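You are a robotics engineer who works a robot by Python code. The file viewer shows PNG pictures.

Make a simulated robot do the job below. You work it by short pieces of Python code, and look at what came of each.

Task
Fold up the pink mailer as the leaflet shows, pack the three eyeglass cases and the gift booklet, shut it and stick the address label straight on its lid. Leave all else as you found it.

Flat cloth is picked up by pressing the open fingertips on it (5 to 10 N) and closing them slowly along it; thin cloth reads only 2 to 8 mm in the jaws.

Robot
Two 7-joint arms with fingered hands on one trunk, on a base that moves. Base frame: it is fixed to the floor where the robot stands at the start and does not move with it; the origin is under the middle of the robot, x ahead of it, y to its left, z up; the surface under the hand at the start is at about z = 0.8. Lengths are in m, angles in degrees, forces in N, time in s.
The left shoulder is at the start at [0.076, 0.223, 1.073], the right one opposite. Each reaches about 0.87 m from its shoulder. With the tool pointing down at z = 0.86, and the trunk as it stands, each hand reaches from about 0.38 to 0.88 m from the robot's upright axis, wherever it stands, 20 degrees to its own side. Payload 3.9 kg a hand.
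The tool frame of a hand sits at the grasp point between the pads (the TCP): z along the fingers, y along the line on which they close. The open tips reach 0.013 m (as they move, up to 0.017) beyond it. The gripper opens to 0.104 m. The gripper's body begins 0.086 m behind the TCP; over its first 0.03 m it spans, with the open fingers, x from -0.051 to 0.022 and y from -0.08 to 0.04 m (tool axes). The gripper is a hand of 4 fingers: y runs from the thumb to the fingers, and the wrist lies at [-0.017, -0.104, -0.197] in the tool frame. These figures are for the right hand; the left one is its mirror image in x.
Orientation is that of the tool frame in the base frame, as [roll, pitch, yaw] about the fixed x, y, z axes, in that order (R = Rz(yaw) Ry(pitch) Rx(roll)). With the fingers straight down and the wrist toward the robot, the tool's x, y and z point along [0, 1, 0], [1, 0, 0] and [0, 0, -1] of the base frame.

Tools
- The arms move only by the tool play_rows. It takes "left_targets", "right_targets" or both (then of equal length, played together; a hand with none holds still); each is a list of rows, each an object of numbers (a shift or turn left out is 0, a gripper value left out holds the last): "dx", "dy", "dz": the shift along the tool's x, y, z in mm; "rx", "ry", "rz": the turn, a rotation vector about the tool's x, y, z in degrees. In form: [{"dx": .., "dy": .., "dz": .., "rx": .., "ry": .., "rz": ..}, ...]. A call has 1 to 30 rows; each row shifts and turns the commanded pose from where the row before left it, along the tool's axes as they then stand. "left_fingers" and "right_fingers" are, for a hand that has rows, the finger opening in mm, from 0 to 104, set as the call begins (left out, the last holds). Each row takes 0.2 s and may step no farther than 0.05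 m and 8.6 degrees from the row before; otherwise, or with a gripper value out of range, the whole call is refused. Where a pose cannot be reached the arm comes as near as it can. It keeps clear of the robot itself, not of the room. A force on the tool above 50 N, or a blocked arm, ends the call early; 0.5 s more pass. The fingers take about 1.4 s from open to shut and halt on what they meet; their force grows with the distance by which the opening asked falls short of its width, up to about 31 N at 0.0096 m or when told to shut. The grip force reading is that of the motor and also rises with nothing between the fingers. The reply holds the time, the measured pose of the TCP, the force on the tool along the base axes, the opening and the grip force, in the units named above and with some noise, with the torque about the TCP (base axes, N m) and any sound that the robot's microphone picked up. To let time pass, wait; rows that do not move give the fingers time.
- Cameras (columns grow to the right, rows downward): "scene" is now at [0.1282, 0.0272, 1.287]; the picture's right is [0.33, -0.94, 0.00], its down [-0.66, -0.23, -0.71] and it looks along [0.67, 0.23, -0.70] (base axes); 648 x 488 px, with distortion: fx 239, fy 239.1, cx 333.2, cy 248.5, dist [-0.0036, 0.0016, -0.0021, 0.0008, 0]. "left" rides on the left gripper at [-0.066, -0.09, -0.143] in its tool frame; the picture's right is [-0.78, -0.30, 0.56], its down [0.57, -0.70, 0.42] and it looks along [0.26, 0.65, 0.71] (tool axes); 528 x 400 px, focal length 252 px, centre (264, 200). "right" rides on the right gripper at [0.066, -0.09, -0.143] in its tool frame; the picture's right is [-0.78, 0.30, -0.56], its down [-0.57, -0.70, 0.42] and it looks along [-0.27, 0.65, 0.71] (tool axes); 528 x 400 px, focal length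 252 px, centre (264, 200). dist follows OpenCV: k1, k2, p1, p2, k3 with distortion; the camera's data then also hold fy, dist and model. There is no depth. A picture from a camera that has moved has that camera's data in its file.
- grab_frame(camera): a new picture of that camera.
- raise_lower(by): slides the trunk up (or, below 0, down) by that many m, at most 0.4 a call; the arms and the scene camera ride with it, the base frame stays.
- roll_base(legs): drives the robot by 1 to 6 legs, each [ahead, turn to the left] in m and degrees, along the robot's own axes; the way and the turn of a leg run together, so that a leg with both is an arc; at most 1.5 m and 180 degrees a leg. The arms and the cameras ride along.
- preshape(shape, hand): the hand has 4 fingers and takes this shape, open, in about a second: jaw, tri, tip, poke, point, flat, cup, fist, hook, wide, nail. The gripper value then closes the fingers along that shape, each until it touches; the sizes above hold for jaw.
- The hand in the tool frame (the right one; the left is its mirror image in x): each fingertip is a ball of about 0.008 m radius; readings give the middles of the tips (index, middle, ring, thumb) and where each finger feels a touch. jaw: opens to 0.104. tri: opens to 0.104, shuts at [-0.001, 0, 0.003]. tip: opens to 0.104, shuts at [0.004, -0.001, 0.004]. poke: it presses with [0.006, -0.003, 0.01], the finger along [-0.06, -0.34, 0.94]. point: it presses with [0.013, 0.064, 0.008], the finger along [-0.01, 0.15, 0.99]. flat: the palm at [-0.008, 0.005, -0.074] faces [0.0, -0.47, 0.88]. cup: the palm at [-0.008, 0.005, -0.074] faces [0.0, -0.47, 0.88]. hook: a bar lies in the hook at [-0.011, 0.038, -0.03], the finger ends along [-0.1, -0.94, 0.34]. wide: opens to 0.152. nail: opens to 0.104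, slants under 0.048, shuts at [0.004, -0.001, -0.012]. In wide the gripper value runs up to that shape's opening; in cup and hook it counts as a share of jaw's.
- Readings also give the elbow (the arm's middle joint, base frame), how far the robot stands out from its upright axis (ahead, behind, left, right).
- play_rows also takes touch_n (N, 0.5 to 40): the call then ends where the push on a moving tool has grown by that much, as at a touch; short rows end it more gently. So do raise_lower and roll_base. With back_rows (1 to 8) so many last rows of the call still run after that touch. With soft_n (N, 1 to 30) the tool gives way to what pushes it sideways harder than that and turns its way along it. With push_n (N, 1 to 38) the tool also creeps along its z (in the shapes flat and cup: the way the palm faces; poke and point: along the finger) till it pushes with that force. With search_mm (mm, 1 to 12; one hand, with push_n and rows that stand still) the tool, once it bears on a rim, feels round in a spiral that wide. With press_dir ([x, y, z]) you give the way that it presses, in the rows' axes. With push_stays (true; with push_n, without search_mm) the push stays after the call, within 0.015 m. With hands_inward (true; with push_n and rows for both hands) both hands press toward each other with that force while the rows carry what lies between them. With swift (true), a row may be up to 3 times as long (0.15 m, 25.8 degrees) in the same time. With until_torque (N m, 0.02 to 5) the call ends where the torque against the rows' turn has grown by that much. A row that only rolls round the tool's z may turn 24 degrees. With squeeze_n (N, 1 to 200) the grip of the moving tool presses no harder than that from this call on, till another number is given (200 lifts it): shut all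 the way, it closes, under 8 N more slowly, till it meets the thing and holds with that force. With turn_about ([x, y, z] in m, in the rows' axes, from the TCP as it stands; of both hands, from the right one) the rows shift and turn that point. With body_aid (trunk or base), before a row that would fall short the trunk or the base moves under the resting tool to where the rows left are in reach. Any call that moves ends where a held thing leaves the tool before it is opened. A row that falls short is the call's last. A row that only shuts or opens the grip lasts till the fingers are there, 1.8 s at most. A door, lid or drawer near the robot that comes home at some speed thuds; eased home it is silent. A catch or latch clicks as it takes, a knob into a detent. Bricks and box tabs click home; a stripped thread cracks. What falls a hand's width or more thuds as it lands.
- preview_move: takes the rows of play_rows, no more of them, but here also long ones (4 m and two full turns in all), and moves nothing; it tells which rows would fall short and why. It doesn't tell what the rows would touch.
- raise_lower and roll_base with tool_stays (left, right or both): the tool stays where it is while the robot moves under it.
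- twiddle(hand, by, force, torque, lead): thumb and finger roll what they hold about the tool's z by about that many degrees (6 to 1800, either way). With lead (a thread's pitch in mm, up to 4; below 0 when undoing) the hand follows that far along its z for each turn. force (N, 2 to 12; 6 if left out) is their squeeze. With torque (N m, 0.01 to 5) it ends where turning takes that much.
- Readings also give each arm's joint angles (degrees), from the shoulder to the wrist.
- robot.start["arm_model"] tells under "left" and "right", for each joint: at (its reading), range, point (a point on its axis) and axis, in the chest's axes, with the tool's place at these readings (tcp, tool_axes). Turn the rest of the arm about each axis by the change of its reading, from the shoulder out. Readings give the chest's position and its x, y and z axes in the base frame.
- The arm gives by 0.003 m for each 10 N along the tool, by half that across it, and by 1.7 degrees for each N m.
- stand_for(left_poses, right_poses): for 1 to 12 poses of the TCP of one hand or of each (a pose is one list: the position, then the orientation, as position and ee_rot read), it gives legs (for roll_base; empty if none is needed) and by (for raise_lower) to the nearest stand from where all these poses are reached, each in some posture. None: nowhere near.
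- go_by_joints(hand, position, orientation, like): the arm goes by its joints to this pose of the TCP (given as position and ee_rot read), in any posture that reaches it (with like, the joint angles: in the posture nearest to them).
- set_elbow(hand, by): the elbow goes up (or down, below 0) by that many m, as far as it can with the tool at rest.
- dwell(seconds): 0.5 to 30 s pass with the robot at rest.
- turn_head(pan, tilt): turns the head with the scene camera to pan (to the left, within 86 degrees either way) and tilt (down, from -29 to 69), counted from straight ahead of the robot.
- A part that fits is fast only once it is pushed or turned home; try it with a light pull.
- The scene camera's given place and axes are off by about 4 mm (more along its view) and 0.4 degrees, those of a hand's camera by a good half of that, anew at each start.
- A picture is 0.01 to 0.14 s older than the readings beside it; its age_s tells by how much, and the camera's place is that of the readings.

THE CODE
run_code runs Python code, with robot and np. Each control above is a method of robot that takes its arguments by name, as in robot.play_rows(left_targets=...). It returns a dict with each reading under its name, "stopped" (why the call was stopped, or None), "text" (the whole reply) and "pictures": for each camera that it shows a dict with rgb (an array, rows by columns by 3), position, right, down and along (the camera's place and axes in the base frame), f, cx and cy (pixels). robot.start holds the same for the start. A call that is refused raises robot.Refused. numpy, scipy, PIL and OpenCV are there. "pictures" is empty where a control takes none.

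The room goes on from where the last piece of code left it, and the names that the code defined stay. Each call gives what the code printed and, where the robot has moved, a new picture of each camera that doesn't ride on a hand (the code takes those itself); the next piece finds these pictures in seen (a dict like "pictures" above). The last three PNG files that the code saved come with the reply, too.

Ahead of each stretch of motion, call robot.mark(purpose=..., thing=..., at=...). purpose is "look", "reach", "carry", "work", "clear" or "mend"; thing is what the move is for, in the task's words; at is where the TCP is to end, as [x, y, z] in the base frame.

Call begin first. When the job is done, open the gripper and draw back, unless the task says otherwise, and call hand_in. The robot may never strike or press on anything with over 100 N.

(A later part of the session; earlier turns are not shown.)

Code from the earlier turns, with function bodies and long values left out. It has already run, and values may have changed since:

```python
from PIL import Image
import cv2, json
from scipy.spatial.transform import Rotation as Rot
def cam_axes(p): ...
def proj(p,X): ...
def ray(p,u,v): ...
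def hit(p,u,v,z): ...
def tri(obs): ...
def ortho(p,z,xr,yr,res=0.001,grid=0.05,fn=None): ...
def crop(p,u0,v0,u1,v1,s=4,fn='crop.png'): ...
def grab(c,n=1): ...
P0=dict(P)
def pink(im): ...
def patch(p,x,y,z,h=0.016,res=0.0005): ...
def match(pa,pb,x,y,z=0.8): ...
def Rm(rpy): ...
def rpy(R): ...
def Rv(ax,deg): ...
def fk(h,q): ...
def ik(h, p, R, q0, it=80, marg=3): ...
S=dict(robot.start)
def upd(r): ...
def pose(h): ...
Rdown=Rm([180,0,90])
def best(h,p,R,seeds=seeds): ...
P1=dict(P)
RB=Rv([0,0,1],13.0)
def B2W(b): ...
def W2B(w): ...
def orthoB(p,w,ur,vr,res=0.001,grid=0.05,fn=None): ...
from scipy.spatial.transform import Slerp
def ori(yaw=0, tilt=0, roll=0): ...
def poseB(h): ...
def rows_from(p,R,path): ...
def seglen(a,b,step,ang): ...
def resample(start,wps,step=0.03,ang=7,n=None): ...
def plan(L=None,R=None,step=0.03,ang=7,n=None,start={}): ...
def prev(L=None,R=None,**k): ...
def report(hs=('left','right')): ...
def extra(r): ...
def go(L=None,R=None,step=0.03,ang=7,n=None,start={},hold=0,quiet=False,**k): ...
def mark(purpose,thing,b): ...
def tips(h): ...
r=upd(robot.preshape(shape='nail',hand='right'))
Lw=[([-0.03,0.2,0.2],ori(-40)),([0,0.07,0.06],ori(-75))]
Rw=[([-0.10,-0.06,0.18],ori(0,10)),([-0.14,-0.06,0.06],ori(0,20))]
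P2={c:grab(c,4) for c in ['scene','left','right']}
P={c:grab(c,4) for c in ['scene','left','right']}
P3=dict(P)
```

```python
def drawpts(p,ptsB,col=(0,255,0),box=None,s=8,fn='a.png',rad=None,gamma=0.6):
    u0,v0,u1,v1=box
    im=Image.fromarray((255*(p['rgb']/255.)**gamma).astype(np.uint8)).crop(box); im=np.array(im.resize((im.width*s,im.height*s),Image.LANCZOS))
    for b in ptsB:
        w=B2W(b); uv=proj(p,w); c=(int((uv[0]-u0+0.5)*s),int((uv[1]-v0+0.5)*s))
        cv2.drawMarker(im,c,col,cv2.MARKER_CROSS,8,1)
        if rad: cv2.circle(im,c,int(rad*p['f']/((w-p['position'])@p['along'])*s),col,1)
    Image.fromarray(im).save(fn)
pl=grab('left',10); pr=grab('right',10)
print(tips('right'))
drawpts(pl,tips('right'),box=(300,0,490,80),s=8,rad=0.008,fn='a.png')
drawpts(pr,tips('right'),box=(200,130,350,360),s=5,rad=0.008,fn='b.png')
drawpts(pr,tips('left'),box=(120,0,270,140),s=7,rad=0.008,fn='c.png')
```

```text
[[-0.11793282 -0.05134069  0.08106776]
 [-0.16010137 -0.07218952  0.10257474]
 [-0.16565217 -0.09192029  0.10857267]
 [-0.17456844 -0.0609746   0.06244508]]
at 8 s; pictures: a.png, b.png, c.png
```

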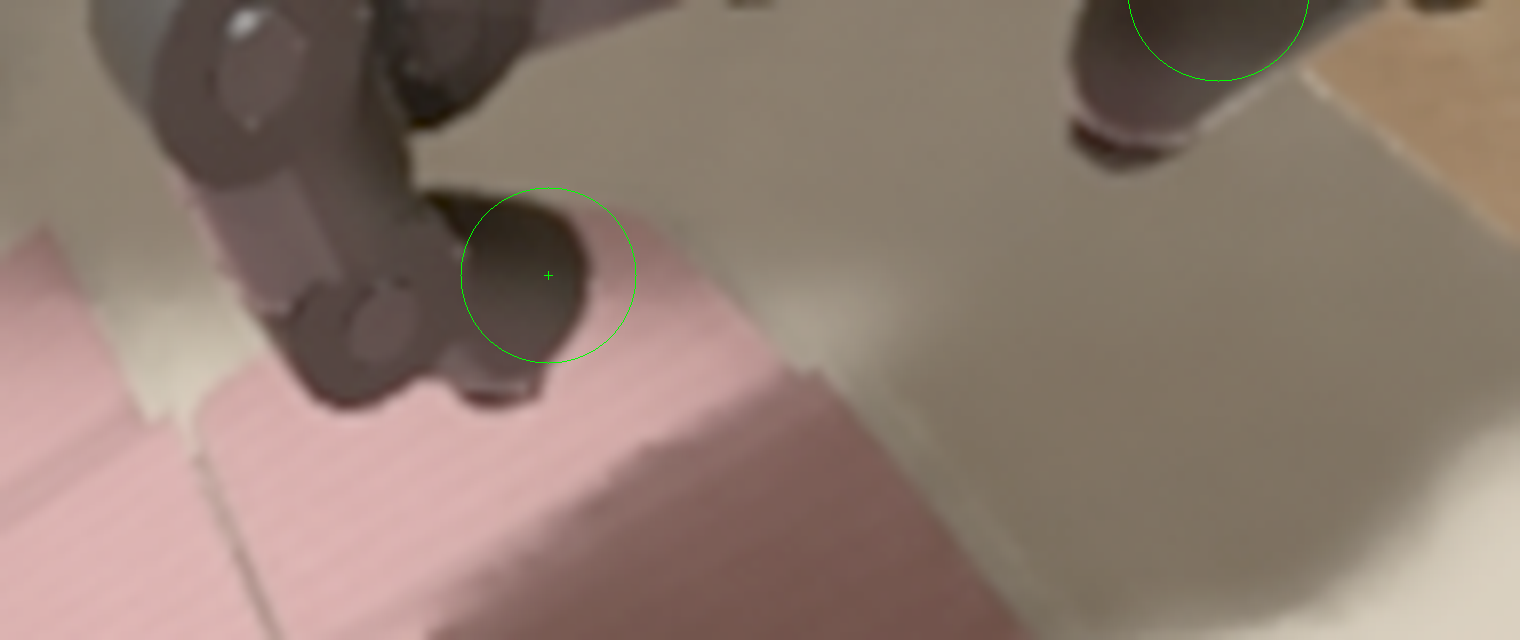

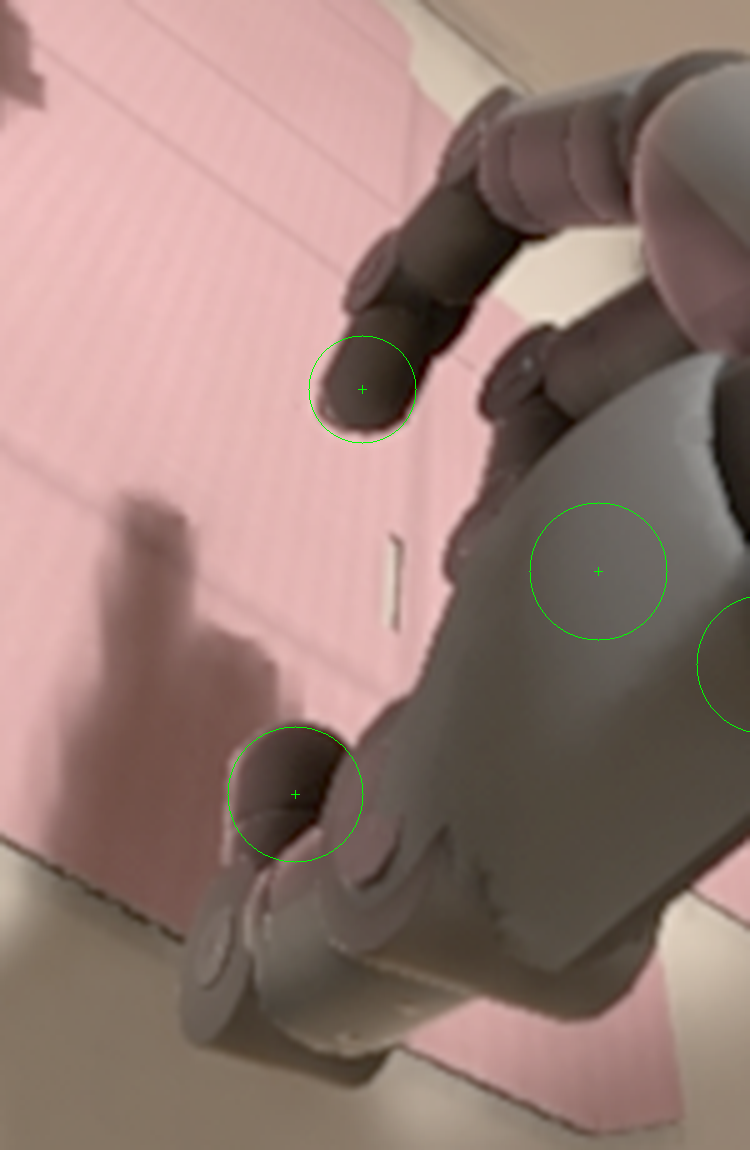

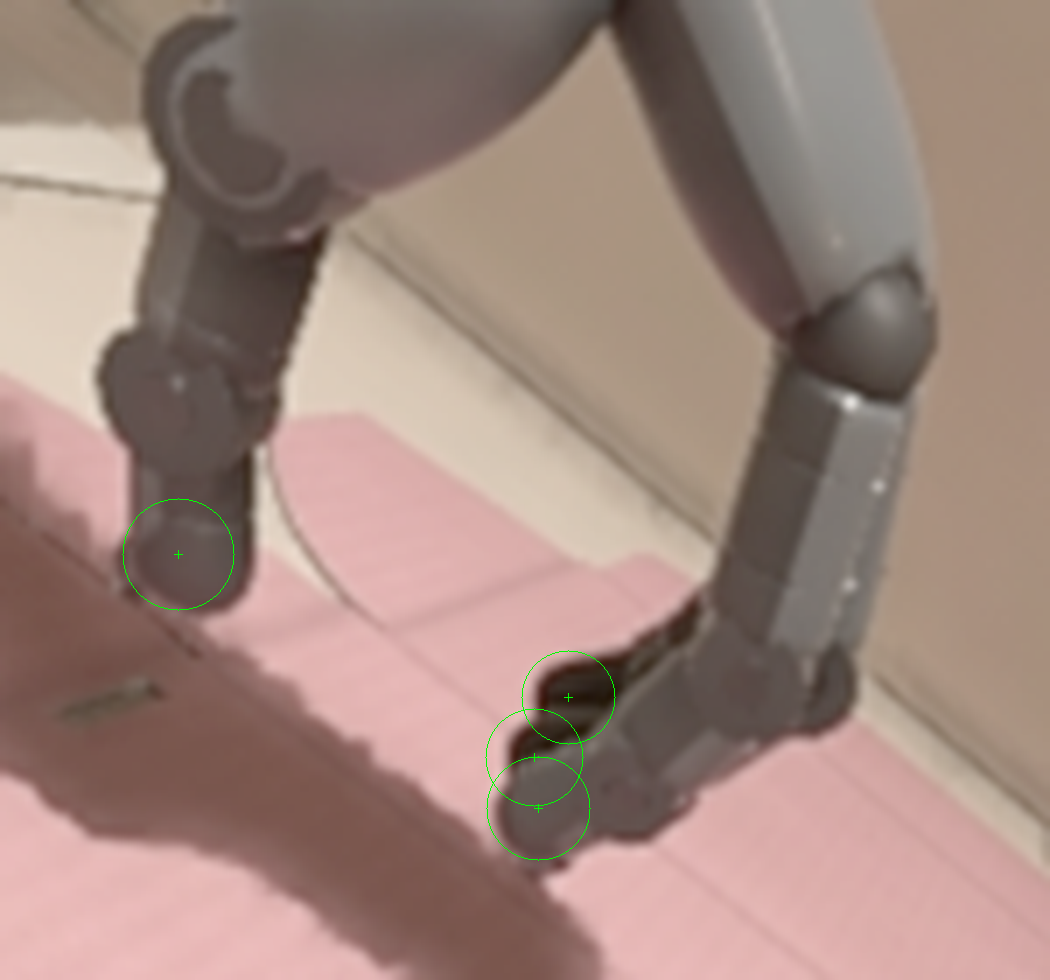

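```python
def hit_tool(p,h,u,v,x):
    o,w=ray(p,u,v); pp,R=pose(h); o=R.T@(o-pp); w=R.T@w
    return np.round(o+w*(x-o[0])/w[0],4)
for name,(a,b),x in [('IPdisc',(210,950),0.009),('ball',(295,785),0.0),('MCPdisc',(365,850),0.012),('knuckle low',(195,1040),0.009),('knuckle low2',(360,1085),-0.009)]:
    print(name,hit_tool(pr,'right',200+a/5-0.5,130+b/5-0.5,x))
print('index from left cam')
for name,(a,b),x in [('PIP',(258,70),0.019),('DIP',(383,325),0.018),('ball',(510,275),0.0096),('nail',(520,400),0.0096),('thumbnail',(1110,165),0.0),('thumb ball',(1160,60),0.0)]:
    print(name,hit_tool(pl,'right',300+a/8-0.5,b/8-0.5,x))
print('thumb nail jaw open',hit_tool(P1['right'],'right',228,358,0))
orthoB(pl,0,(-0.22,0.2),(-0.3,0.2),0.0005,fn='a.png')
orthoB(pr,0,(-0.24,0.18),(-0.25,0.25),0.0005,fn='b.png')
```

```text
IPdisc [ 0.009  -0.0541 -0.0237]
ball [ 0.     -0.0297 -0.0122]
MCPdisc [ 0.012  -0.0496 -0.0517]
knuckle low [ 0.009  -0.0626 -0.0269]
knuckle low2 [-0.009  -0.0595 -0.0277]
index from left cam
PIP [ 0.019   0.0558 -0.039 ]
DIP [ 0.018   0.0454 -0.0162]
ball [ 0.0096  0.0318 -0.0127]
nail [ 0.0096  0.0301 -0.001 ]
thumbnail [ 0.     -0.026  -0.0009]
thumb ball [ 0.     -0.0278 -0.0089]
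thumb nail jaw open [ 0.      0.0919 -0.0412]
at 8 s; pictures: a.png, b.png
```

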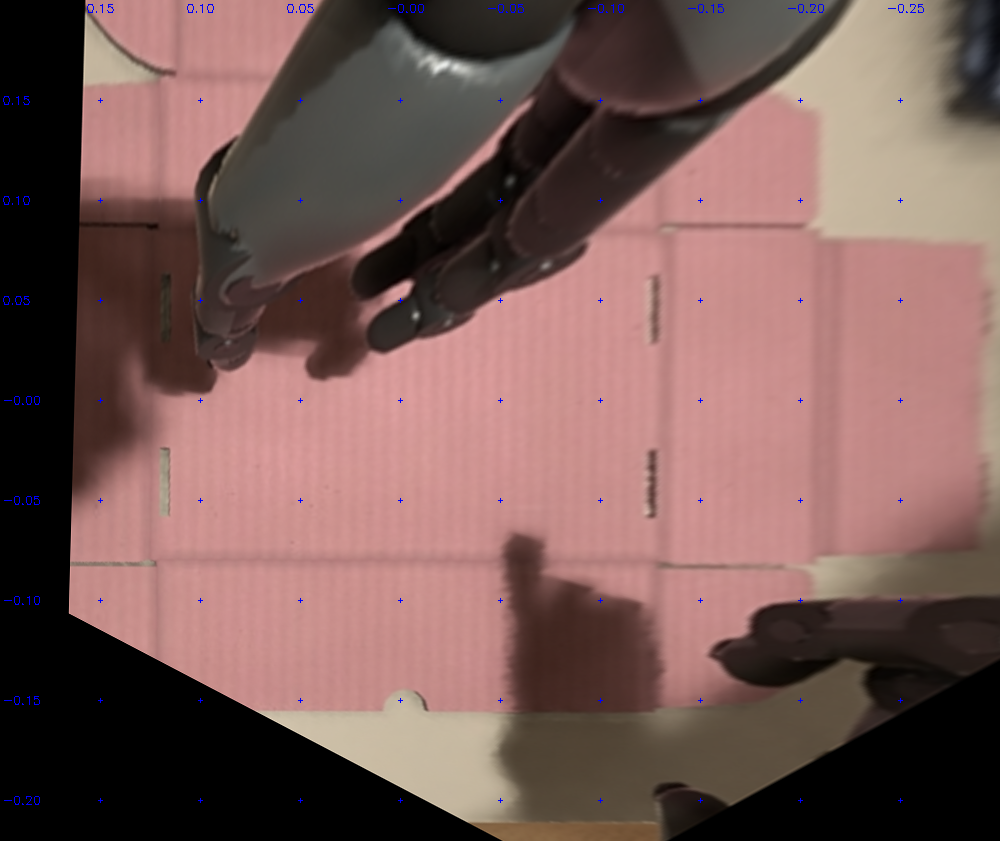

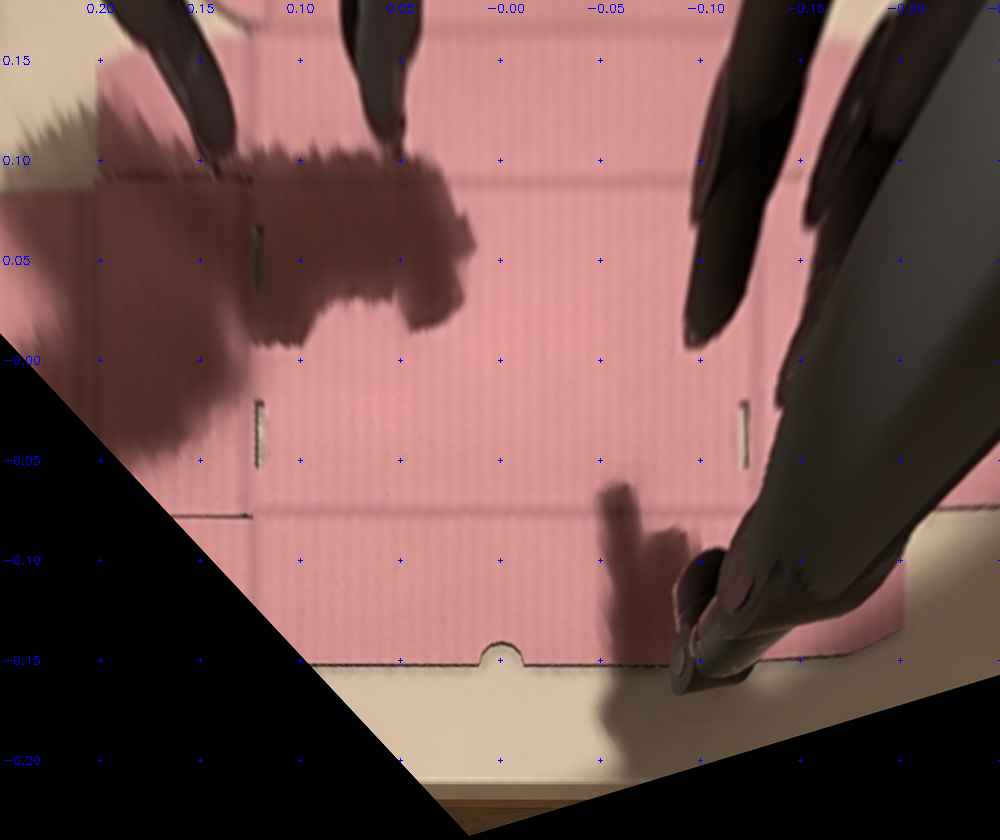

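```python
from scipy.optimize import least_squares
P3={'left':pl,'right':pr,'scene':P3['scene']}
feat={'sLn':(-0.0425,0.118),'sLf':(0.0425,0.118),'sRn':(-0.0425,-0.1185),'sRf':(0.0425,-0.1185),'notch':(-0.150,0),
'tuckL':(0.373,0.102),'tuckR':(0.373,-0.104),'wingL':(0.283,0.177),'wingR':(0.283,-0.178),'lidLh':(0.156,0.125),'lidRh':(0.156,-0.125),
'earBL':(0.138,0.194),'earBR':(0.138,-0.196),'earFL':(-0.137,0.194),'earFR':(-0.137,-0.196),'sideRn':(-0.075,-0.277),'sideRf':(0.075,-0.277),'sideLn':(-0.075,0.277),'sideLf':(0.075,0.277),
'mRn':(-0.08,-0.2),'mLn':(-0.08,0.2),'mRf':(0.08,-0.2),'mLf':(0.08,0.2)}
imgs=[(c,Q[c],i) for i,Q in enumerate([P0,P1,P2,P3]) for c in ['scene','left','right']]
def pB(p,u,v,h,w=0.004,res=0.0005):
    n=int(round(2*h/res)); return orthoB(p,w,(u-h,u+h),(v-h,v+h),res,grid=0)[:n,:n]
def templ(k,h=0.012,res=0.0005):
    pass
obs=[]
for k,(u,v) in feat.items():
    hh=0.022 if k[0]=='s' and k[1]!='i' else 0.014
    ref=P0['right'] if v<0.19 else P0['left']
    if k in('sideRf',): ref=P1['scene']
    A=pink(pB(ref,u,v,hh))
    for c,p,i in imgs:
        uv=proj(p,B2W([u,v,0.004])); H,W=p['rgb'].shape[:2]
        if not(8<uv[0]<W-8 and 8<uv[1]<H-8) or (B2W([u,v,0])-p['position'])@p['along']<0: continue
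        Bm=pink(pB(p,u,v,hh+0.014)); r=cv2.matchTemplate(Bm,A,cv2.TM_CCOEFF_NORMED); _,m,_,l=cv2.minMaxLoc(r)
        if m<(0.8 if k[0]=='s' and k[1]!='i' else 0.95) or min(l)==0 or max(l)>=r.shape[0]-1: continue
        b=[u-(l[1]-28)*0.0005,v-(l[0]-28)*0.0005,0.004]
        obs.append((k,c,i,p,proj(p,B2W(b)),m))
print(len(obs))
names=list(feat); cams=['scene','left','right']
def corr(p,x):
    o,r,d,a=cam_axes(p); Rc=np.stack([r,d,a],1); q=dict(p)
    R2=Rc@Rot.from_rotvec(x[3:6]).as_matrix(); q['position']=o+Rc@x[:3]; q['right'],q['down'],q['along']=R2.T
    return q
def res(x):
    z=x[18]; out=[]
    for k,c,i,p,uv,m in obs:
        j=names.index(k); q=corr(p,x[6*cams.index(c):6*cams.index(c)+6])
        out+=list((proj(q,B2W([x[19+2*j],x[20+2*j],z]))-uv)/0.4)
    for ci in range(3):
        s=1 if ci==0 else 0.6
        out+=list(x[6*ci:6*ci+3]/(0.003*s))+list(x[6*ci+3:6*ci+6]/(0.005*s))
    return np.array(out)
x0=np.r_[np.zeros(18),0.004,np.array([feat[k] for k in names]).ravel()]
sol=least_squares(res,x0,loss='soft_l1',x_scale=0.001); x=sol.x
print('rms px',np.sqrt(np.mean((res(x)[:-18]*0.4)**2)),'z',x[18])
for ci in range(3): print(cams[ci],np.round(x[6*ci:6*ci+3]*1000,1),np.round(np.degrees(x[6*ci+3:6*ci+6]),2))
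for j,k in enumerate(names): print(k,np.round(x[19+2*j:21+2*j],4),sum(o[0]==k for o in obs))
CAL={c:x[6*i:6*i+6].copy() for i,c in enumerate(cams)}
e=res(x)[:-18].reshape(-1,2)*0.4
for c in cams:
    for i in range(4):
        m=[n for n,o in enumerate(obs) if o[1]==c and o[2]==i]
        if m: print(c,i,len(m),np.round(e[m].mean(0),2),np.round(np.abs(e[m]).max(),2))
```

```text
162
rms px 0.29918809930442797 z 0.0044194444177627365
scene [ 0.4 -1.5  2.1] [ 0.08  0.05 -0.15]
left [ 2.8 -1.5  1.4] [-0.41  0.18 -0.17]
right [-1.8 -1.4  0.3] [-0.06 -0.14 -0.06]
sLn [-0.0432  0.1204] 10
sLf [0.0421 0.1208] 10
sRn [-0.0441 -0.1151] 5
sRf [ 0.0411 -0.1149] 8
notch [-0.1501  0.0028] 7
tuckL [0.369 0.105] 11
tuckR [ 0.3687 -0.1003] 7
wingL [0.2806 0.1793] 10
wingR [ 0.2793 -0.1738] 7
lidLh [0.1546 0.1272] 9
lidRh [ 0.1543 -0.121 ] 7
earBL [0.1315 0.1942] 10
earBR [ 0.1359 -0.1922] 6
earFL [-0.1397  0.1921] 5
earFR [-0.1363 -0.1934] 5
sideRn [-0.0753 -0.2731] 1
sideRf [ 0.0788 -0.2772] 5
sideLn [-0.0787  0.2745] 6
sideLf [0.0686 0.2756] 6
mRn [-0.08   -0.1968] 5
mLn [-0.0835  0.199 ] 6
mRf [ 0.0785 -0.1963] 6
mLf [0.0744 0.1993] 10
scene 0 18 [ 0.06 -0.07] 0.64
scene 1 22 [-0.06 -0.01] 0.38
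scene 2 22 [-0.02  0.07] 0.43
scene 3 12 [ 0.06 -0.03] 0.53
left 0 17 [-0.13  0.08] 0.43
left 1 8 [-0.01 -0.04] 0.38
left 2 10 [ 0.1  -0.02] 0.26
left 3 8 [ 0.1  -0.14] 0.76
right 0 18 [-0.06 -0.07] 0.51
right 1 8 [-0.87  0.12] 1.64
right 2 11 [ 0.62 -0.1 ] 0.93
right 3 8 [0.04 0.37] 1.21
at 8 s; pictures: none, as the robot has not moved
```

```python
C0=B2W([-0.001,0.0028,0]); C0[2]=0.8
def grab(c,n=4):
    ps=[robot.grab_frame(camera=c)['pictures'][c] for i in range(n)]
    p=dict(ps[-1]); p['rgb']=np.mean([q['rgb'].astype(float) for q in ps],0).round().astype(np.uint8)
    for k in ['position','right','down','along']: p[k]=np.mean([q[k] for q in ps],0)
    return corr(p,CAL[c])
mark('reach','pink mailer',[0.005,0.07,0.014])
go(L=[([0.005,0.07,0.018],ori(-80))],R=[([-0.136,-0.06,0.009],ori(0,10))],step=0.015)
mark('work','pink mailer',[0.005,0.07,0.013])
r=upd(robot.play_rows(left_targets=[{}]*4,push_n=10,push_stays=True)); extra(r); report()
print(tips('left'))
```

```text
> left joints allow a turn about the tool's z of: [160.0, -140.0]
  > right joints allow a turn about the tool's z of: [330.0, -160.0]
left B [0.0053 0.0697 0.016 ] z [-0. -0. -1.] F [-0.1  0.9 -0.9] w 0.0406 gf 0.1 q [33, 41, -39, 106, 72, -69, -31]
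right B [-0.135  -0.0585  0.0081] z [ 0.17 -0.   -0.98] F [-0.4 -0.6  0.4] w 0.0445 gf 0.1 q [100, 39, -117, 134, -149, 80, -46]
  > left_mean force: [-0.8, 0.28, 8.64]
  > left_still pressing with: 10
  > left_touch: [-, -, -, [-0.0038, -0.0335, 0.0129]]
  > right_mean force: [0.01, -0.01, 0.14]
  > left joints allow a turn about the tool's z of: [160.0, -140.0]
left B [0.0053 0.0693 0.0161] z [ 0. -0. -1.] F [0.1 1.  9. ] w 0.0395 gf 0.1 q [33, 41, -39, 106, 72, -69, -31]
right B [-0.1362 -0.0602  0.0086] z [ 0.18 -0.   -0.98] F [-0.4 -0.7  0.3] w 0.0445 gf 0.0 q [100, 39, -117, 134, -149, 80, -46]
[[ 0.00180849  0.03968435  0.0127    ]
 [ 0.02070914  0.04532044  0.0117    ]
 [ 0.04191054  0.04720467  0.016     ]
 [-0.00082316  0.09722776  0.0124    ]]
at 11 s; pictures: scene
```

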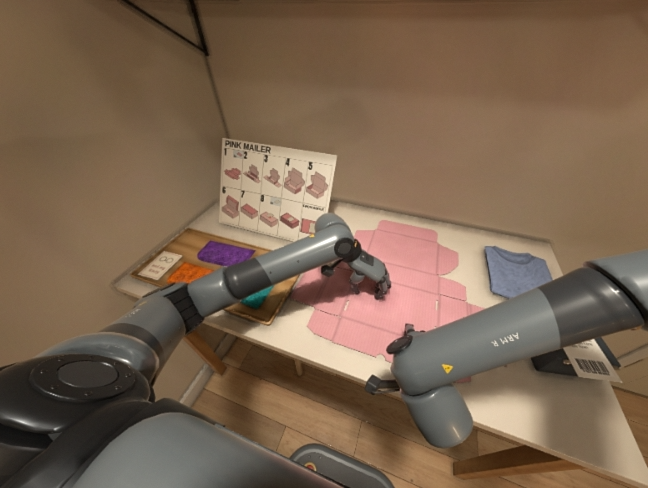

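```python
mark('reach','pink mailer front wall',[-0.136,-0.06,0.004])
go(R=[([-0.136,-0.06,0.001],ori(0,10))],step=0.0012,touch_n=2)
pl=grab('left',6); pr=grab('right',6)
print(tips('right'))
drawpts(pl,tips('right'),box=(300,0,528,120),s=6,rad=0.008,fn='a.png')
drawpts(pr,tips('right'),box=(150,180,350,380),s=5,rad=0.008,fn='b.png')
```

```text
> left_still pressing with: 10
  > left_touch: [[-0.0138, 0.0285, 0.0128], -, -, [-0.0036, -0.0332, 0.0128]]
  > right joints allow a turn about the tool's z of: [330.0, -20.0]
right B [-0.1362 -0.0606  0.0015] z [ 0.17 -0.   -0.98] F [-0.   0.4  0.5] w 0.0445 gf 0.1 q [99, 39, -117, 133, -150, 80, -46]
[[-0.11026798 -0.05095644  0.01782177]
 [-0.14818398 -0.07155702  0.046342  ]
 [-0.15265509 -0.09123271  0.05333959]
 [-0.16932718 -0.0595853   0.0095705 ]]
at 14 s; pictures: scene, a.png, b.png
```

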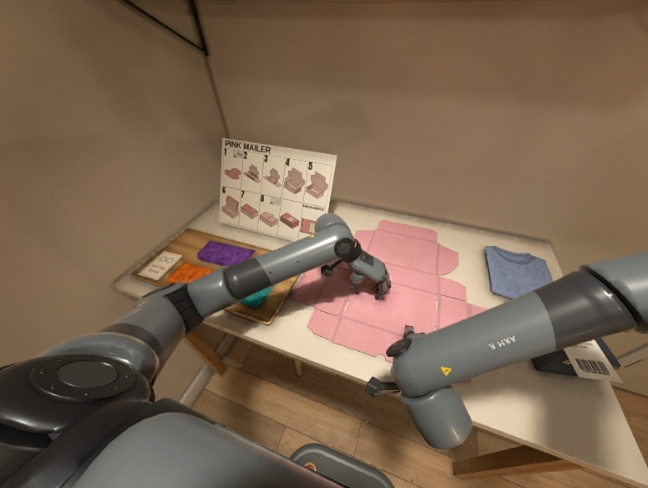

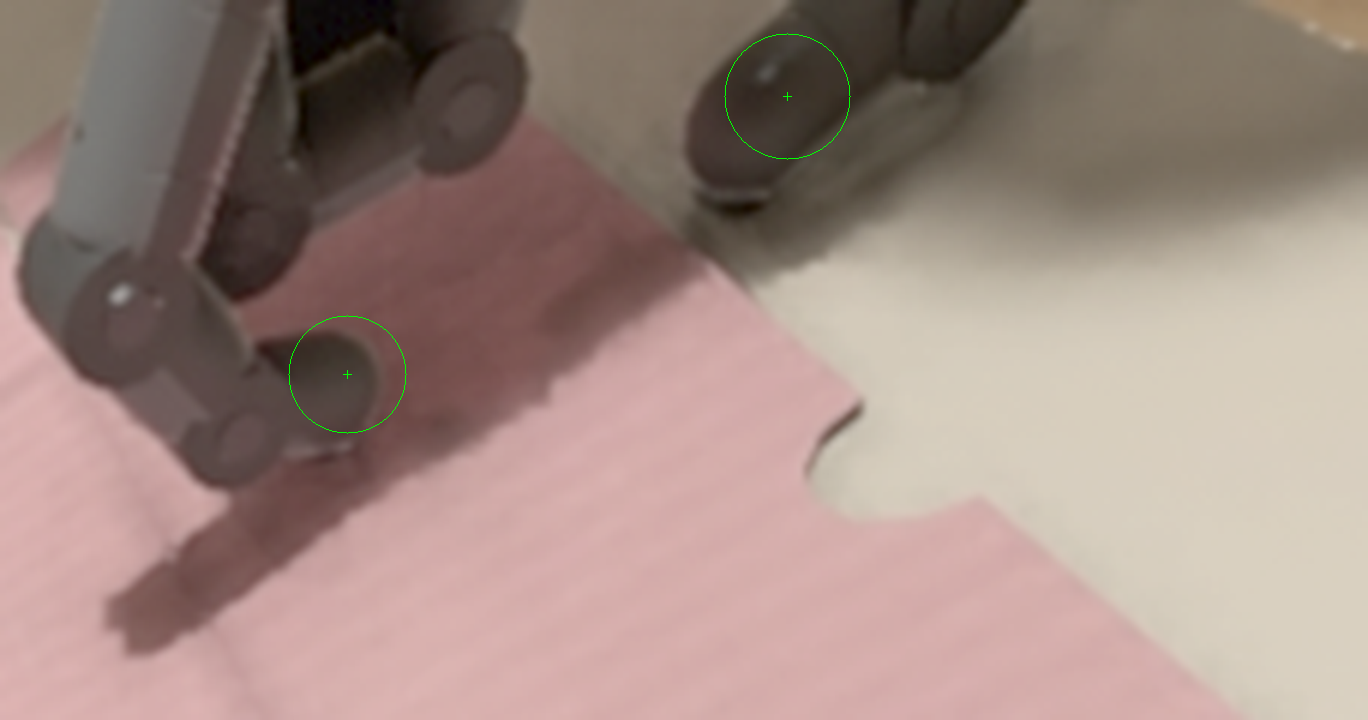

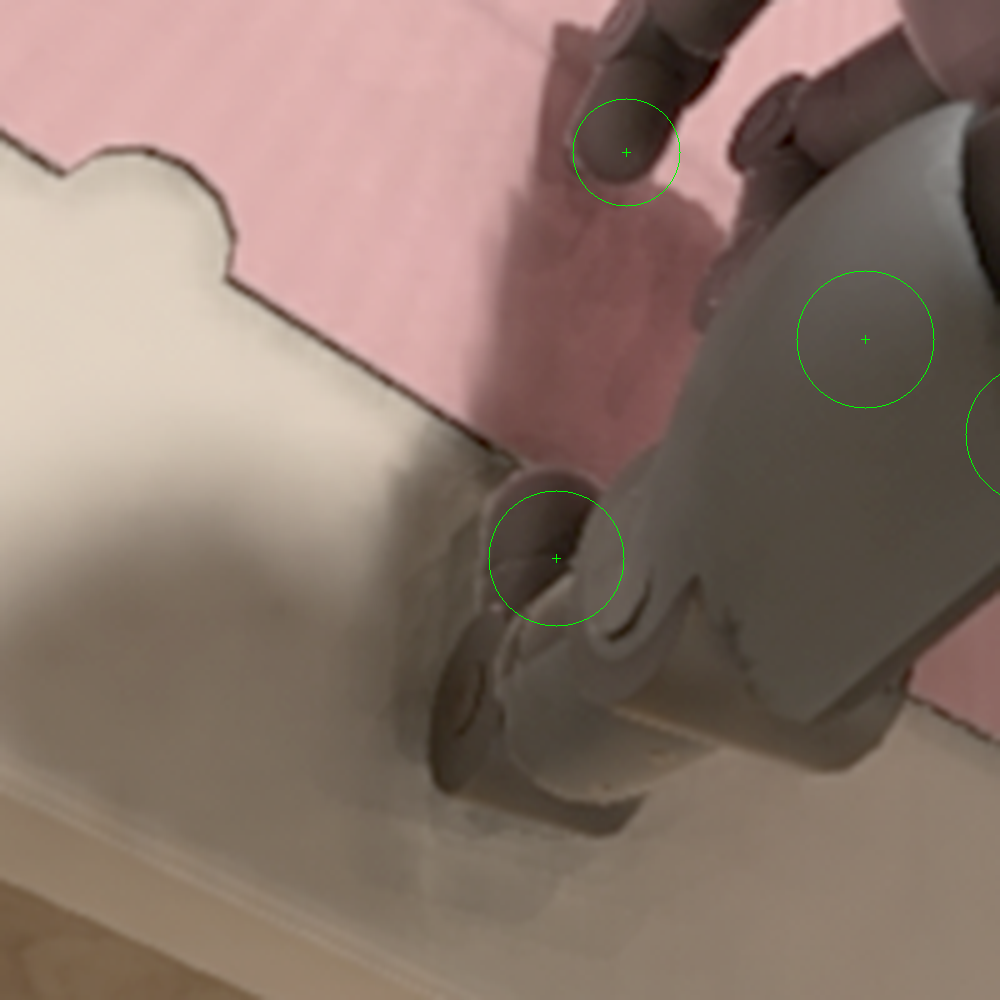

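```python
def tdir(h,d): return [float(x) for x in poseB(h)[1].T@np.asarray(d,float)]
r=upd(robot.play_rows(right_targets=[{}]*4,push_n=3,press_dir=tdir('right',[0,0,-1]))); extra(r); report(['right'])
print(tips('right')[3], S['right_fingertips'])
```

```text
> left_mean force: [-0.91, 0.81, 9.86]
  > left_still pressing with: 10
  > left_touch: [[-0.014, 0.0292, 0.0132], -, -, [-0.0035, -0.0333, 0.0125]]
  > right_mean force: [0.26, -0.63, 2.88]
  > right_touch: [-, -, -, [0.0041, -0.034, -0.005]]
  > right joints allow a turn about the tool's z of: [330.0, -20.0]
right B [-0.1364 -0.0601  0.0014] z [ 0.17 -0.   -0.99] F [ 0.2 -1.4  2.4] w 0.0438 gf 0.1 q [99, 39, -117, 133, -150, 79, -46]
[-0.16912392 -0.06023374  0.00858174] [[0.0096, 0.0284, -0.0116], [-0.0111, -0.004, -0.0462], [-0.0308, -0.0072, -0.0538], [-0.0002, -0.031, -0.0127]]
at 15 s; pictures: scene
```

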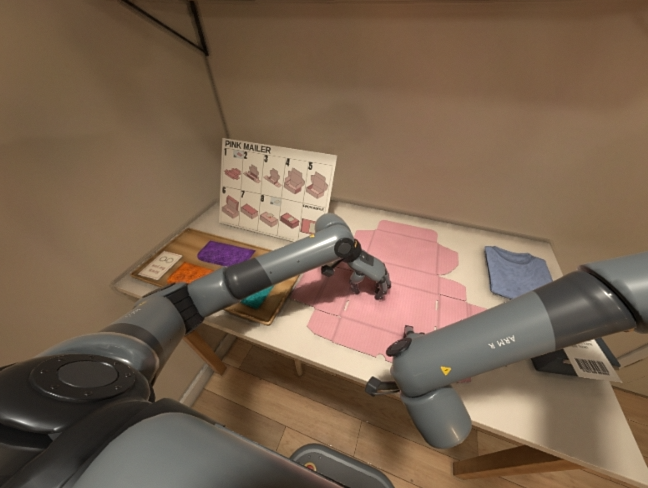

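```python
pl=grab('left',16)
p,R=poseB('right')
pts=[p+R@np.array(t) for t in [[0.0041,-0.034,-0.005],[0.004,-0.0255,-0.004],[-0.004,-0.0255,-0.004]]]+[[-0.1535,-0.06,0.0015],[-0.1535,-0.04,0.0015]]
drawpts(pl,pts,box=(395,0,475,60),s=16,fn='a.png',gamma=0.45)
for i in range(3):
    r=robot.grab_frame(camera='scene'); print(r.keys()); break
```

```text
dict_keys(['stopped', 'text', 'taken', 'pictures'])
at 15 s; pictures: a.png
```

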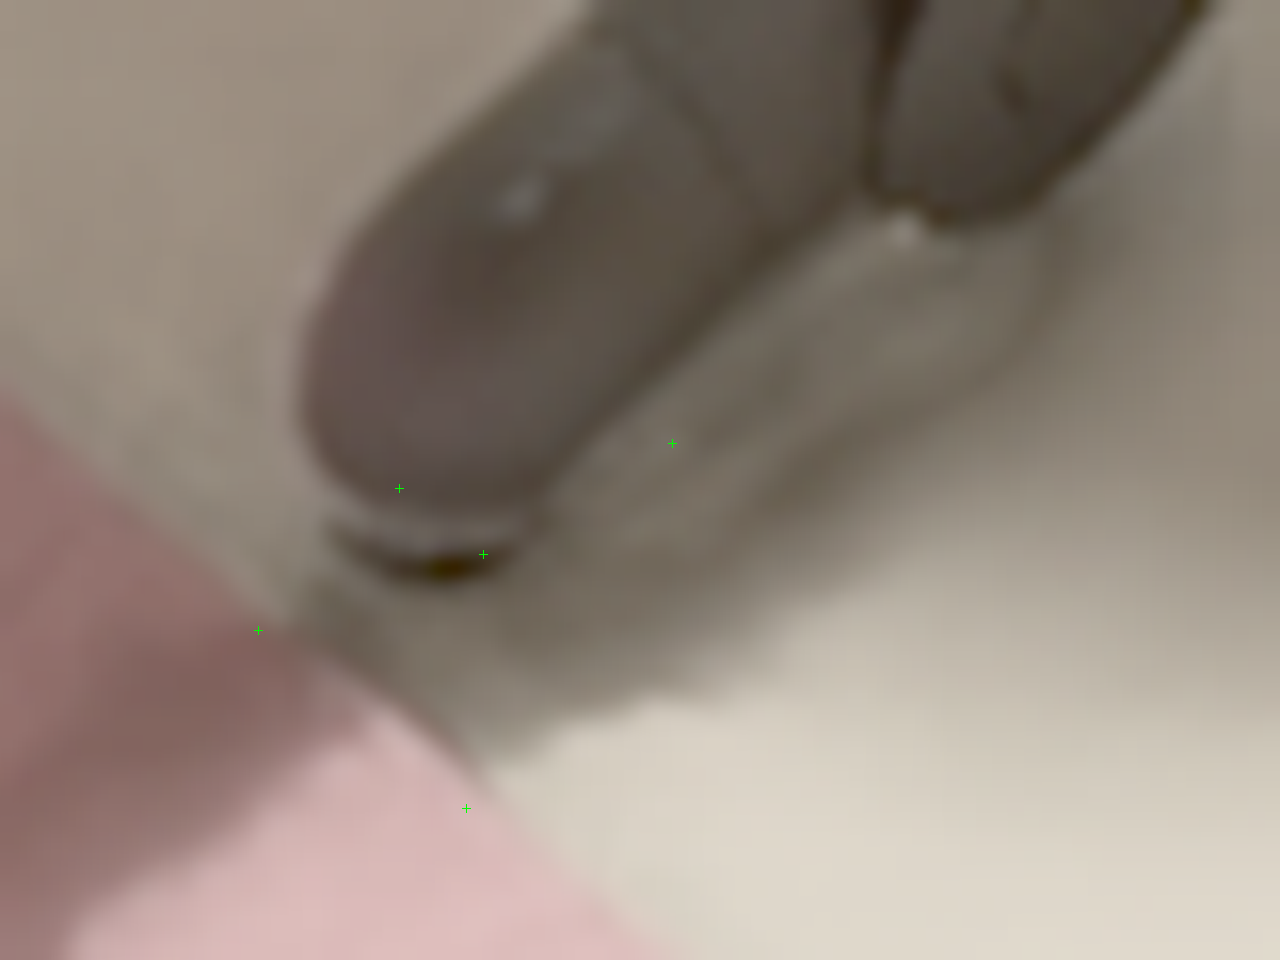

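```python
p,R=poseB('right'); piv=np.array([0,-0.028,-0.005]); R2=ori(0,4)
p2=p+R@piv-R2@piv
go(R=[(p2,R2)],n=3,hold=2,push_n=3,press_dir=tdir('right',[0,0,-1]))
print(tips('right')[[0,3]], S['right_fingertips'])
```

```text
> left_mean force: [-1.23, 1.09, 8.6]
  > left_still pressing with: 10
  > left_touch: [[-0.0143, 0.0278, 0.0118], [0.0112, 0.025, 0.0117], -, [-0.0038, -0.0319, 0.0115]]
  > right_mean force: [0.55, 0.14, 1.01]
  > right_touch: [-, -, -, [0.0029, -0.0301, -0.0033]]
  > right joints allow a turn about the tool's z of: [290.0, -170.0]
right B [-0.1359 -0.0606 -0.0014] z [ 0.07  0.01 -1.  ] F [ 0.2 -1.3  1.4] w 0.0459 gf 0.2 q [100, 42, -117, 131, -145, 72, -50]
[[-0.10843322 -0.05107905  0.0123155 ]
 [-0.16921642 -0.06036166  0.00979238]] [[0.0096, 0.0284, -0.0116], [-0.0111, -0.004, -0.0462], [-0.0308, -0.0072, -0.0538], [0.0003, -0.0324, -0.0136]]
at 16 s; pictures: scene
```

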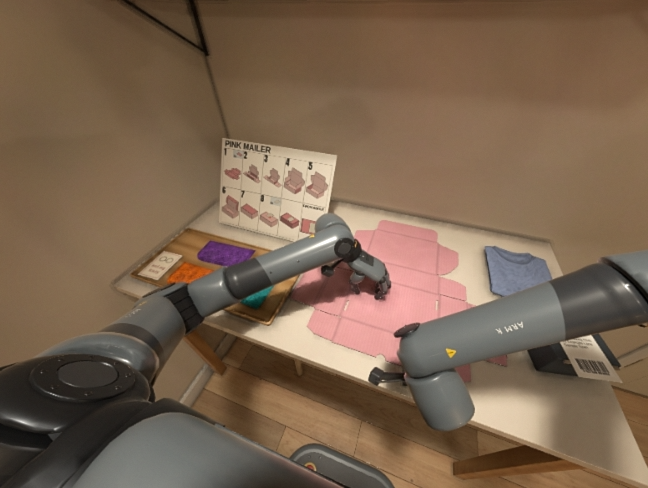

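```python
mark('work','pink mailer front wall',[-0.118,-0.06,0.0])
p,R=poseB('right')
go(R=[(p+[0.018,0,0],R)],n=9,hold=2,push_n=2.5,press_dir=tdir('right',[0,0,-1]))
print(tips('right')[[0,3]], S['right_fingertips'])
pl=grab('left',8)
drawpts(pl,[],box=(300,0,528,120),s=6,rad=0.008,fn='a.png')
```

```text
> left_mean force: [2.39, 0.97, 9.97]
  > left_still pressing with: 10
  > left_touch: [[-0.0141, 0.0293, 0.013], -, -, [-0.0053, -0.033, 0.0116]]
  > right_mean force: [-4.35, -2.39, 1.9]
  > right_touch: [-, -, -, [-0.0026, -0.027, -0.0051]]
  > right joints allow a turn about the tool's z of: [290.0, -160.0]
right B [-0.1196 -0.062  -0.0023] z [ 0.07  0.01 -1.  ] F [-6.4 -2.2  1.7] w 0.0447 gf 0.1 q [101, 42, -118, 129, -144, 69, -52]
[[-0.09148419 -0.05176221  0.01215193]
 [-0.15152984 -0.06203951  0.00778885]] [[0.0103, 0.0291, -0.0123], [-0.0111, -0.004, -0.0462], [-0.0308, -0.0072, -0.0538], [0.0, -0.0311, -0.0124]]
at 19 s; pictures: scene, a.png
```

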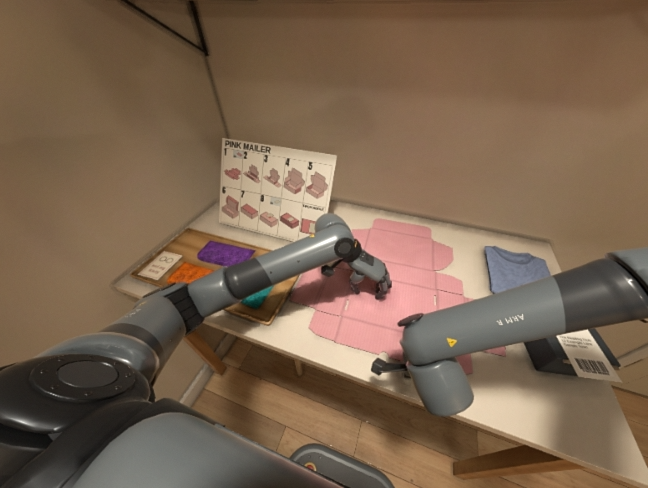

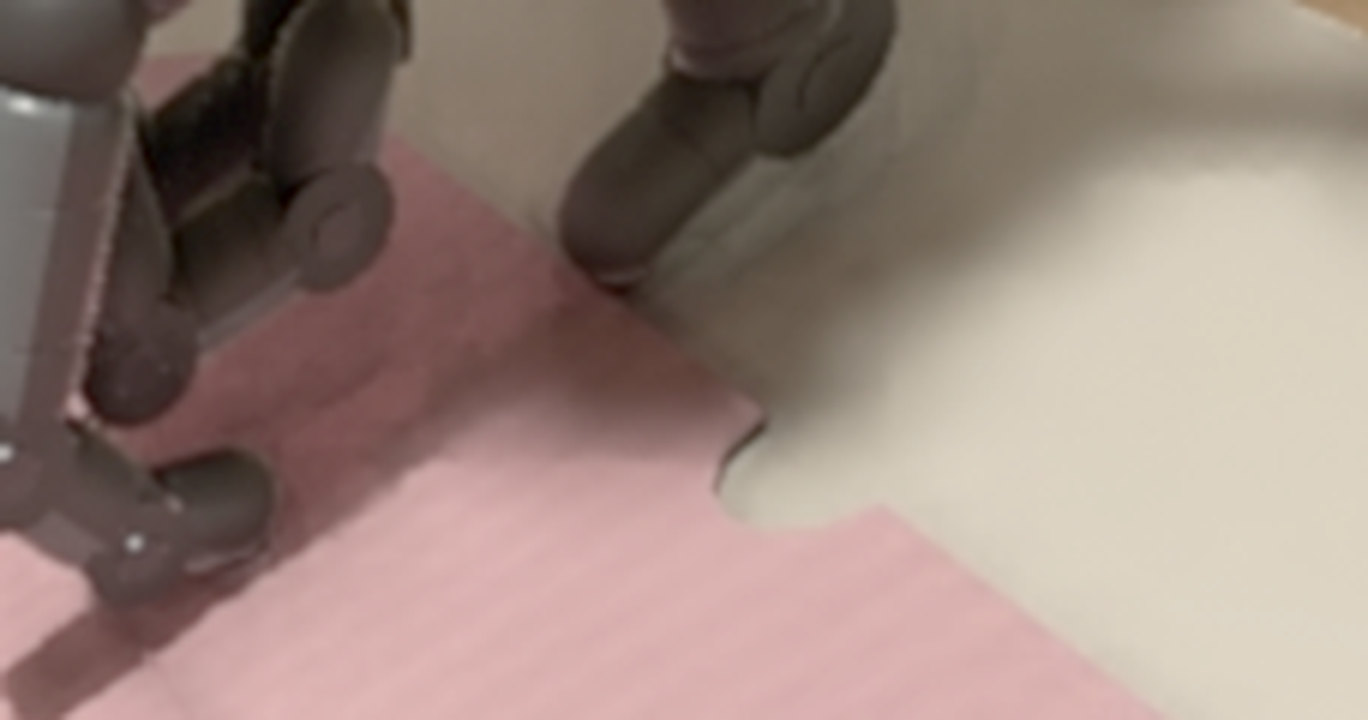

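```python
# model of the blank: flat outlines in its own frame, hinge tree
HU,HV=0.080,0.1235
def mir(P_): return [(u,-v) for u,v in P_]
earF=[(-0.083,0.1205),(-0.083,0.195),(-0.136,0.195),(-0.148,0.172),(-0.151,0.1205)]
earB=[(-u,v) for u,v in earF]
wing=[(0.155,0.112),(0.160,0.128),(0.172,0.143),(0.195,0.163),(0.222,0.1765),(0.281,0.1765),(0.301,0.112)]
PAN={'floor':(None,None,None,[(-HU,-HV),(-HU,HV),(HU,HV),(HU,-HV)]),
'F':('floor',(-HU,0),(0,1,0),[(-HU,-0.1205),(-HU,0.1205),(-0.1535,0.1205),(-0.1535,0.011),(-0.146,0.009),(-0.1425,0),(-0.146,-0.009),(-0.1535,-0.011),(-0.1535,-0.1205)]),
'B':('floor',(HU,0),(0,-1,0),[(HU,-0.1205),(HU,0.1205),(0.1535,0.1205),(0.1535,-0.1205)]),
'eFL':('F',(0,0.1205),(1,0,0),earF),'eFR':('F',(0,-0.1205),(-1,0,0),mir(earF)),
'eBL':('B',(0,0.1205),(1,0,0),earB),'eBR':('B',(0,-0.1205),(-1,0,0),mir(earB)),
'lid':('B',(0.1535,0),(0,-1,0),[(0.1535,-0.112),(0.1535,0.112),(0.309,0.112),(0.309,-0.112)]),
'tuck':('lid',(0.309,0),(0,-1,0),[(0.309,-0.107),(0.309,0.107),(0.360,0.106),(0.372,0.101),(0.377,0.089),(0.377,-0.089),(0.372,-0.101),(0.360,-0.106)]),
'wL':('lid',(0,0.112),(1,0,0),wing),'wR':('lid',(0,-0.112),(-1,0,0),mir(wing))}
for s,sg in (('L',1),('R',-1)):
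    f=(lambda P_:P_) if sg>0 else mir
    PAN['s'+s]=('floor',(0,sg*HV),(sg,0,0),f([(-0.0805,HV),(0.0805,HV),(0.0805,0.197),(-0.0805,0.197)]))
    PAN['b'+s]=('s'+s,(0,sg*0.197),(sg,0,0),f([(-0.0765,0.197),(0.0765,0.197),(0.0765,0.205),(-0.0765,0.205)]))
    PAN['i'+s]=('b'+s,(0,sg*0.205),(sg,0,0),f([(-0.0765,0.205),(0.0765,0.205),(0.0745,0.275),(-0.0745,0.275)]))
SLOTS=[[(su*0.026,sv*0.1155),(su*0.059,sv*0.1155),(su*0.059,sv*0.12),(su*0.026,sv*0.12)] for su in(1,-1) for sv in(1,-1)]
ST={k:0. for k in PAN}; ST.update(x=0.,y=0.,yaw=0.)
def frames(st):
    T={}
    for k,(par,pt,ax,_) in PAN.items():
        if par is None: T[k]=(Rv([0,0,1],st['yaw']),np.array([st['x'],st['y'],0.0015]))
        else:
            R0,t0=T[par]; R=Rv(ax,st[k]); p=np.array([*pt,0.]); T[k]=(R0@R,R0@(p-R@p)+t0)
    return T
def onp(st,k,u,v,w=0,T=None):
    R,t=(T or frames(st))[k]; return R@np.array([u,v,w])+t
def polys(st):
    T=frames(st); D={k:np.array([(u,v,0) for u,v in PAN[k][3]])@T[k][0].T+T[k][1] for k in PAN}
    for i,s_ in enumerate(SLOTS): D[f'slot{i}']=np.array([(u,v,0) for u,v in s_])@T['floor'][0].T+T['floor'][1]
    return D
def overlay(p,st,box=None,s=3,fn='a.png',gamma=0.7,pts=[],only=None):
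    H,W=p['rgb'].shape[:2]; box=box or (0,0,W,H); u0,v0,u1,v1=box
    im=Image.fromarray((255*(p['rgb']/255.)**gamma).astype(np.uint8)).crop(box); im=np.array(im.resize((im.width*s,im.height*s),Image.LANCZOS))
    if st:
      for k,Q in polys(st).items():
        if only and k not in only: continue
        for a,b in zip(Q,np.roll(Q,-1,0)):
            X=B2W(np.linspace(a,b,max(2,int(np.linalg.norm(a-b)/0.004)))); X=X[(X-p['position'])@p['along']>0.03]
            for uv in (proj(p,X)-[u0,v0]+0.5)*s:
                if 0<=uv[0]<im.shape[1] and 0<=uv[1]<im.shape[0]: cv2.circle(im,(int(uv[0]),int(uv[1])),1,(0,90,255),-1)
    for b in pts:
        uv=(proj(p,B2W(b))-[u0,v0]+0.5)*s; cv2.drawMarker(im,(int(uv[0]),int(uv[1])),(0,255,0),cv2.MARKER_CROSS,9,1)
    Image.fromarray(im).save(fn)
def fitpts(st,free,ob):
    # ob: (picture, panel, u, v, px, py)
    def rs(x):
        s2=dict(st); s2.update(zip(free,x)); T=frames(s2)
        return np.concatenate([proj(p,B2W(onp(s2,k,u,v,T=T)))-[a,b] for p,k,u,v,a,b in ob])
    so=least_squares(rs,[st[k] for k in free],x_scale=[0.001 if k in 'xy' else 1 for k in free]); s2=dict(st); s2.update(zip(free,so.x))
    print({k:round(float(s2[k]),4) for k in free},'res',np.round(so.fun,1).tolist()); return s2
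def fitedges(st,free,pics,panels,sig=(2.5,1.2)):
    # pull model edges on to pink/non-pink borders and dark lines
    st=dict(st)
    for sg in sig:
        G=[]
        for p in pics:
            k_=np.clip(pink(p['rgb']),0.07,0.15); g=np.hypot(cv2.Sobel(k_,cv2.CV_32F,1,0),cv2.Sobel(k_,cv2.CV_32F,0,1))
            G.append(cv2.GaussianBlur(g,(0,0),sg))
        def cost(x):
            s2=dict(st); s2.update({k:st[k]+d*(0.001 if k in 'xy' else 1) for k,d in zip(free,x)}); D=polys(s2); X=[]
            for k in panels:
                Q=D[k]
                for a,b in zip(Q,np.roll(Q,-1,0)): X.append(np.linspace(a,b,max(2,int(round(np.linalg.norm(a-b)/0.005+0.01)))))
            X=B2W(np.vstack(X)); c=0
            for p,g in zip(pics,G):
                uv=proj(p,X).astype(np.float32); uv[(X-p['position'])@p['along']<0.03]=-9
                c-=cv2.remap(g,uv[None,:,0],uv[None,:,1],cv2.INTER_LINEAR).sum()
            return c
        from scipy.optimize import minimize
        n=len(free); so=minimize(cost,np.zeros(n),method='Nelder-Mead',options=dict(initial_simplex=np.vstack([np.zeros(n),np.eye(n)*sg*1.5]),xatol=0.05,fatol=1e-3,maxfev=600))
        st.update({k:st[k]+d*(0.001 if k in 'xy' else 1) for k,d in zip(free,so.x)})
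    print({k:round(float(st[k]),4) for k in free}); return st
def look(n=4):
    global P
    P={c:grab(c,n) for c in ['scene','left','right']}; return P
look()
ST['yaw']=2; ST['x']=0.002
ST=fitedges(ST,['x','y','yaw'],list(P.values()),list(polys(ST)))
overlay(P['scene'],ST,(270,200,530,400),5,'a.png'); overlay(P['left'],ST,None,2,'b.png'); overlay(P['right'],ST,None,2,'c.png')
```

```text
{'x': 0.0058, 'y': 0.0005, 'yaw': 3.155}
at 19 s; pictures: a.png, b.png, c.png
```

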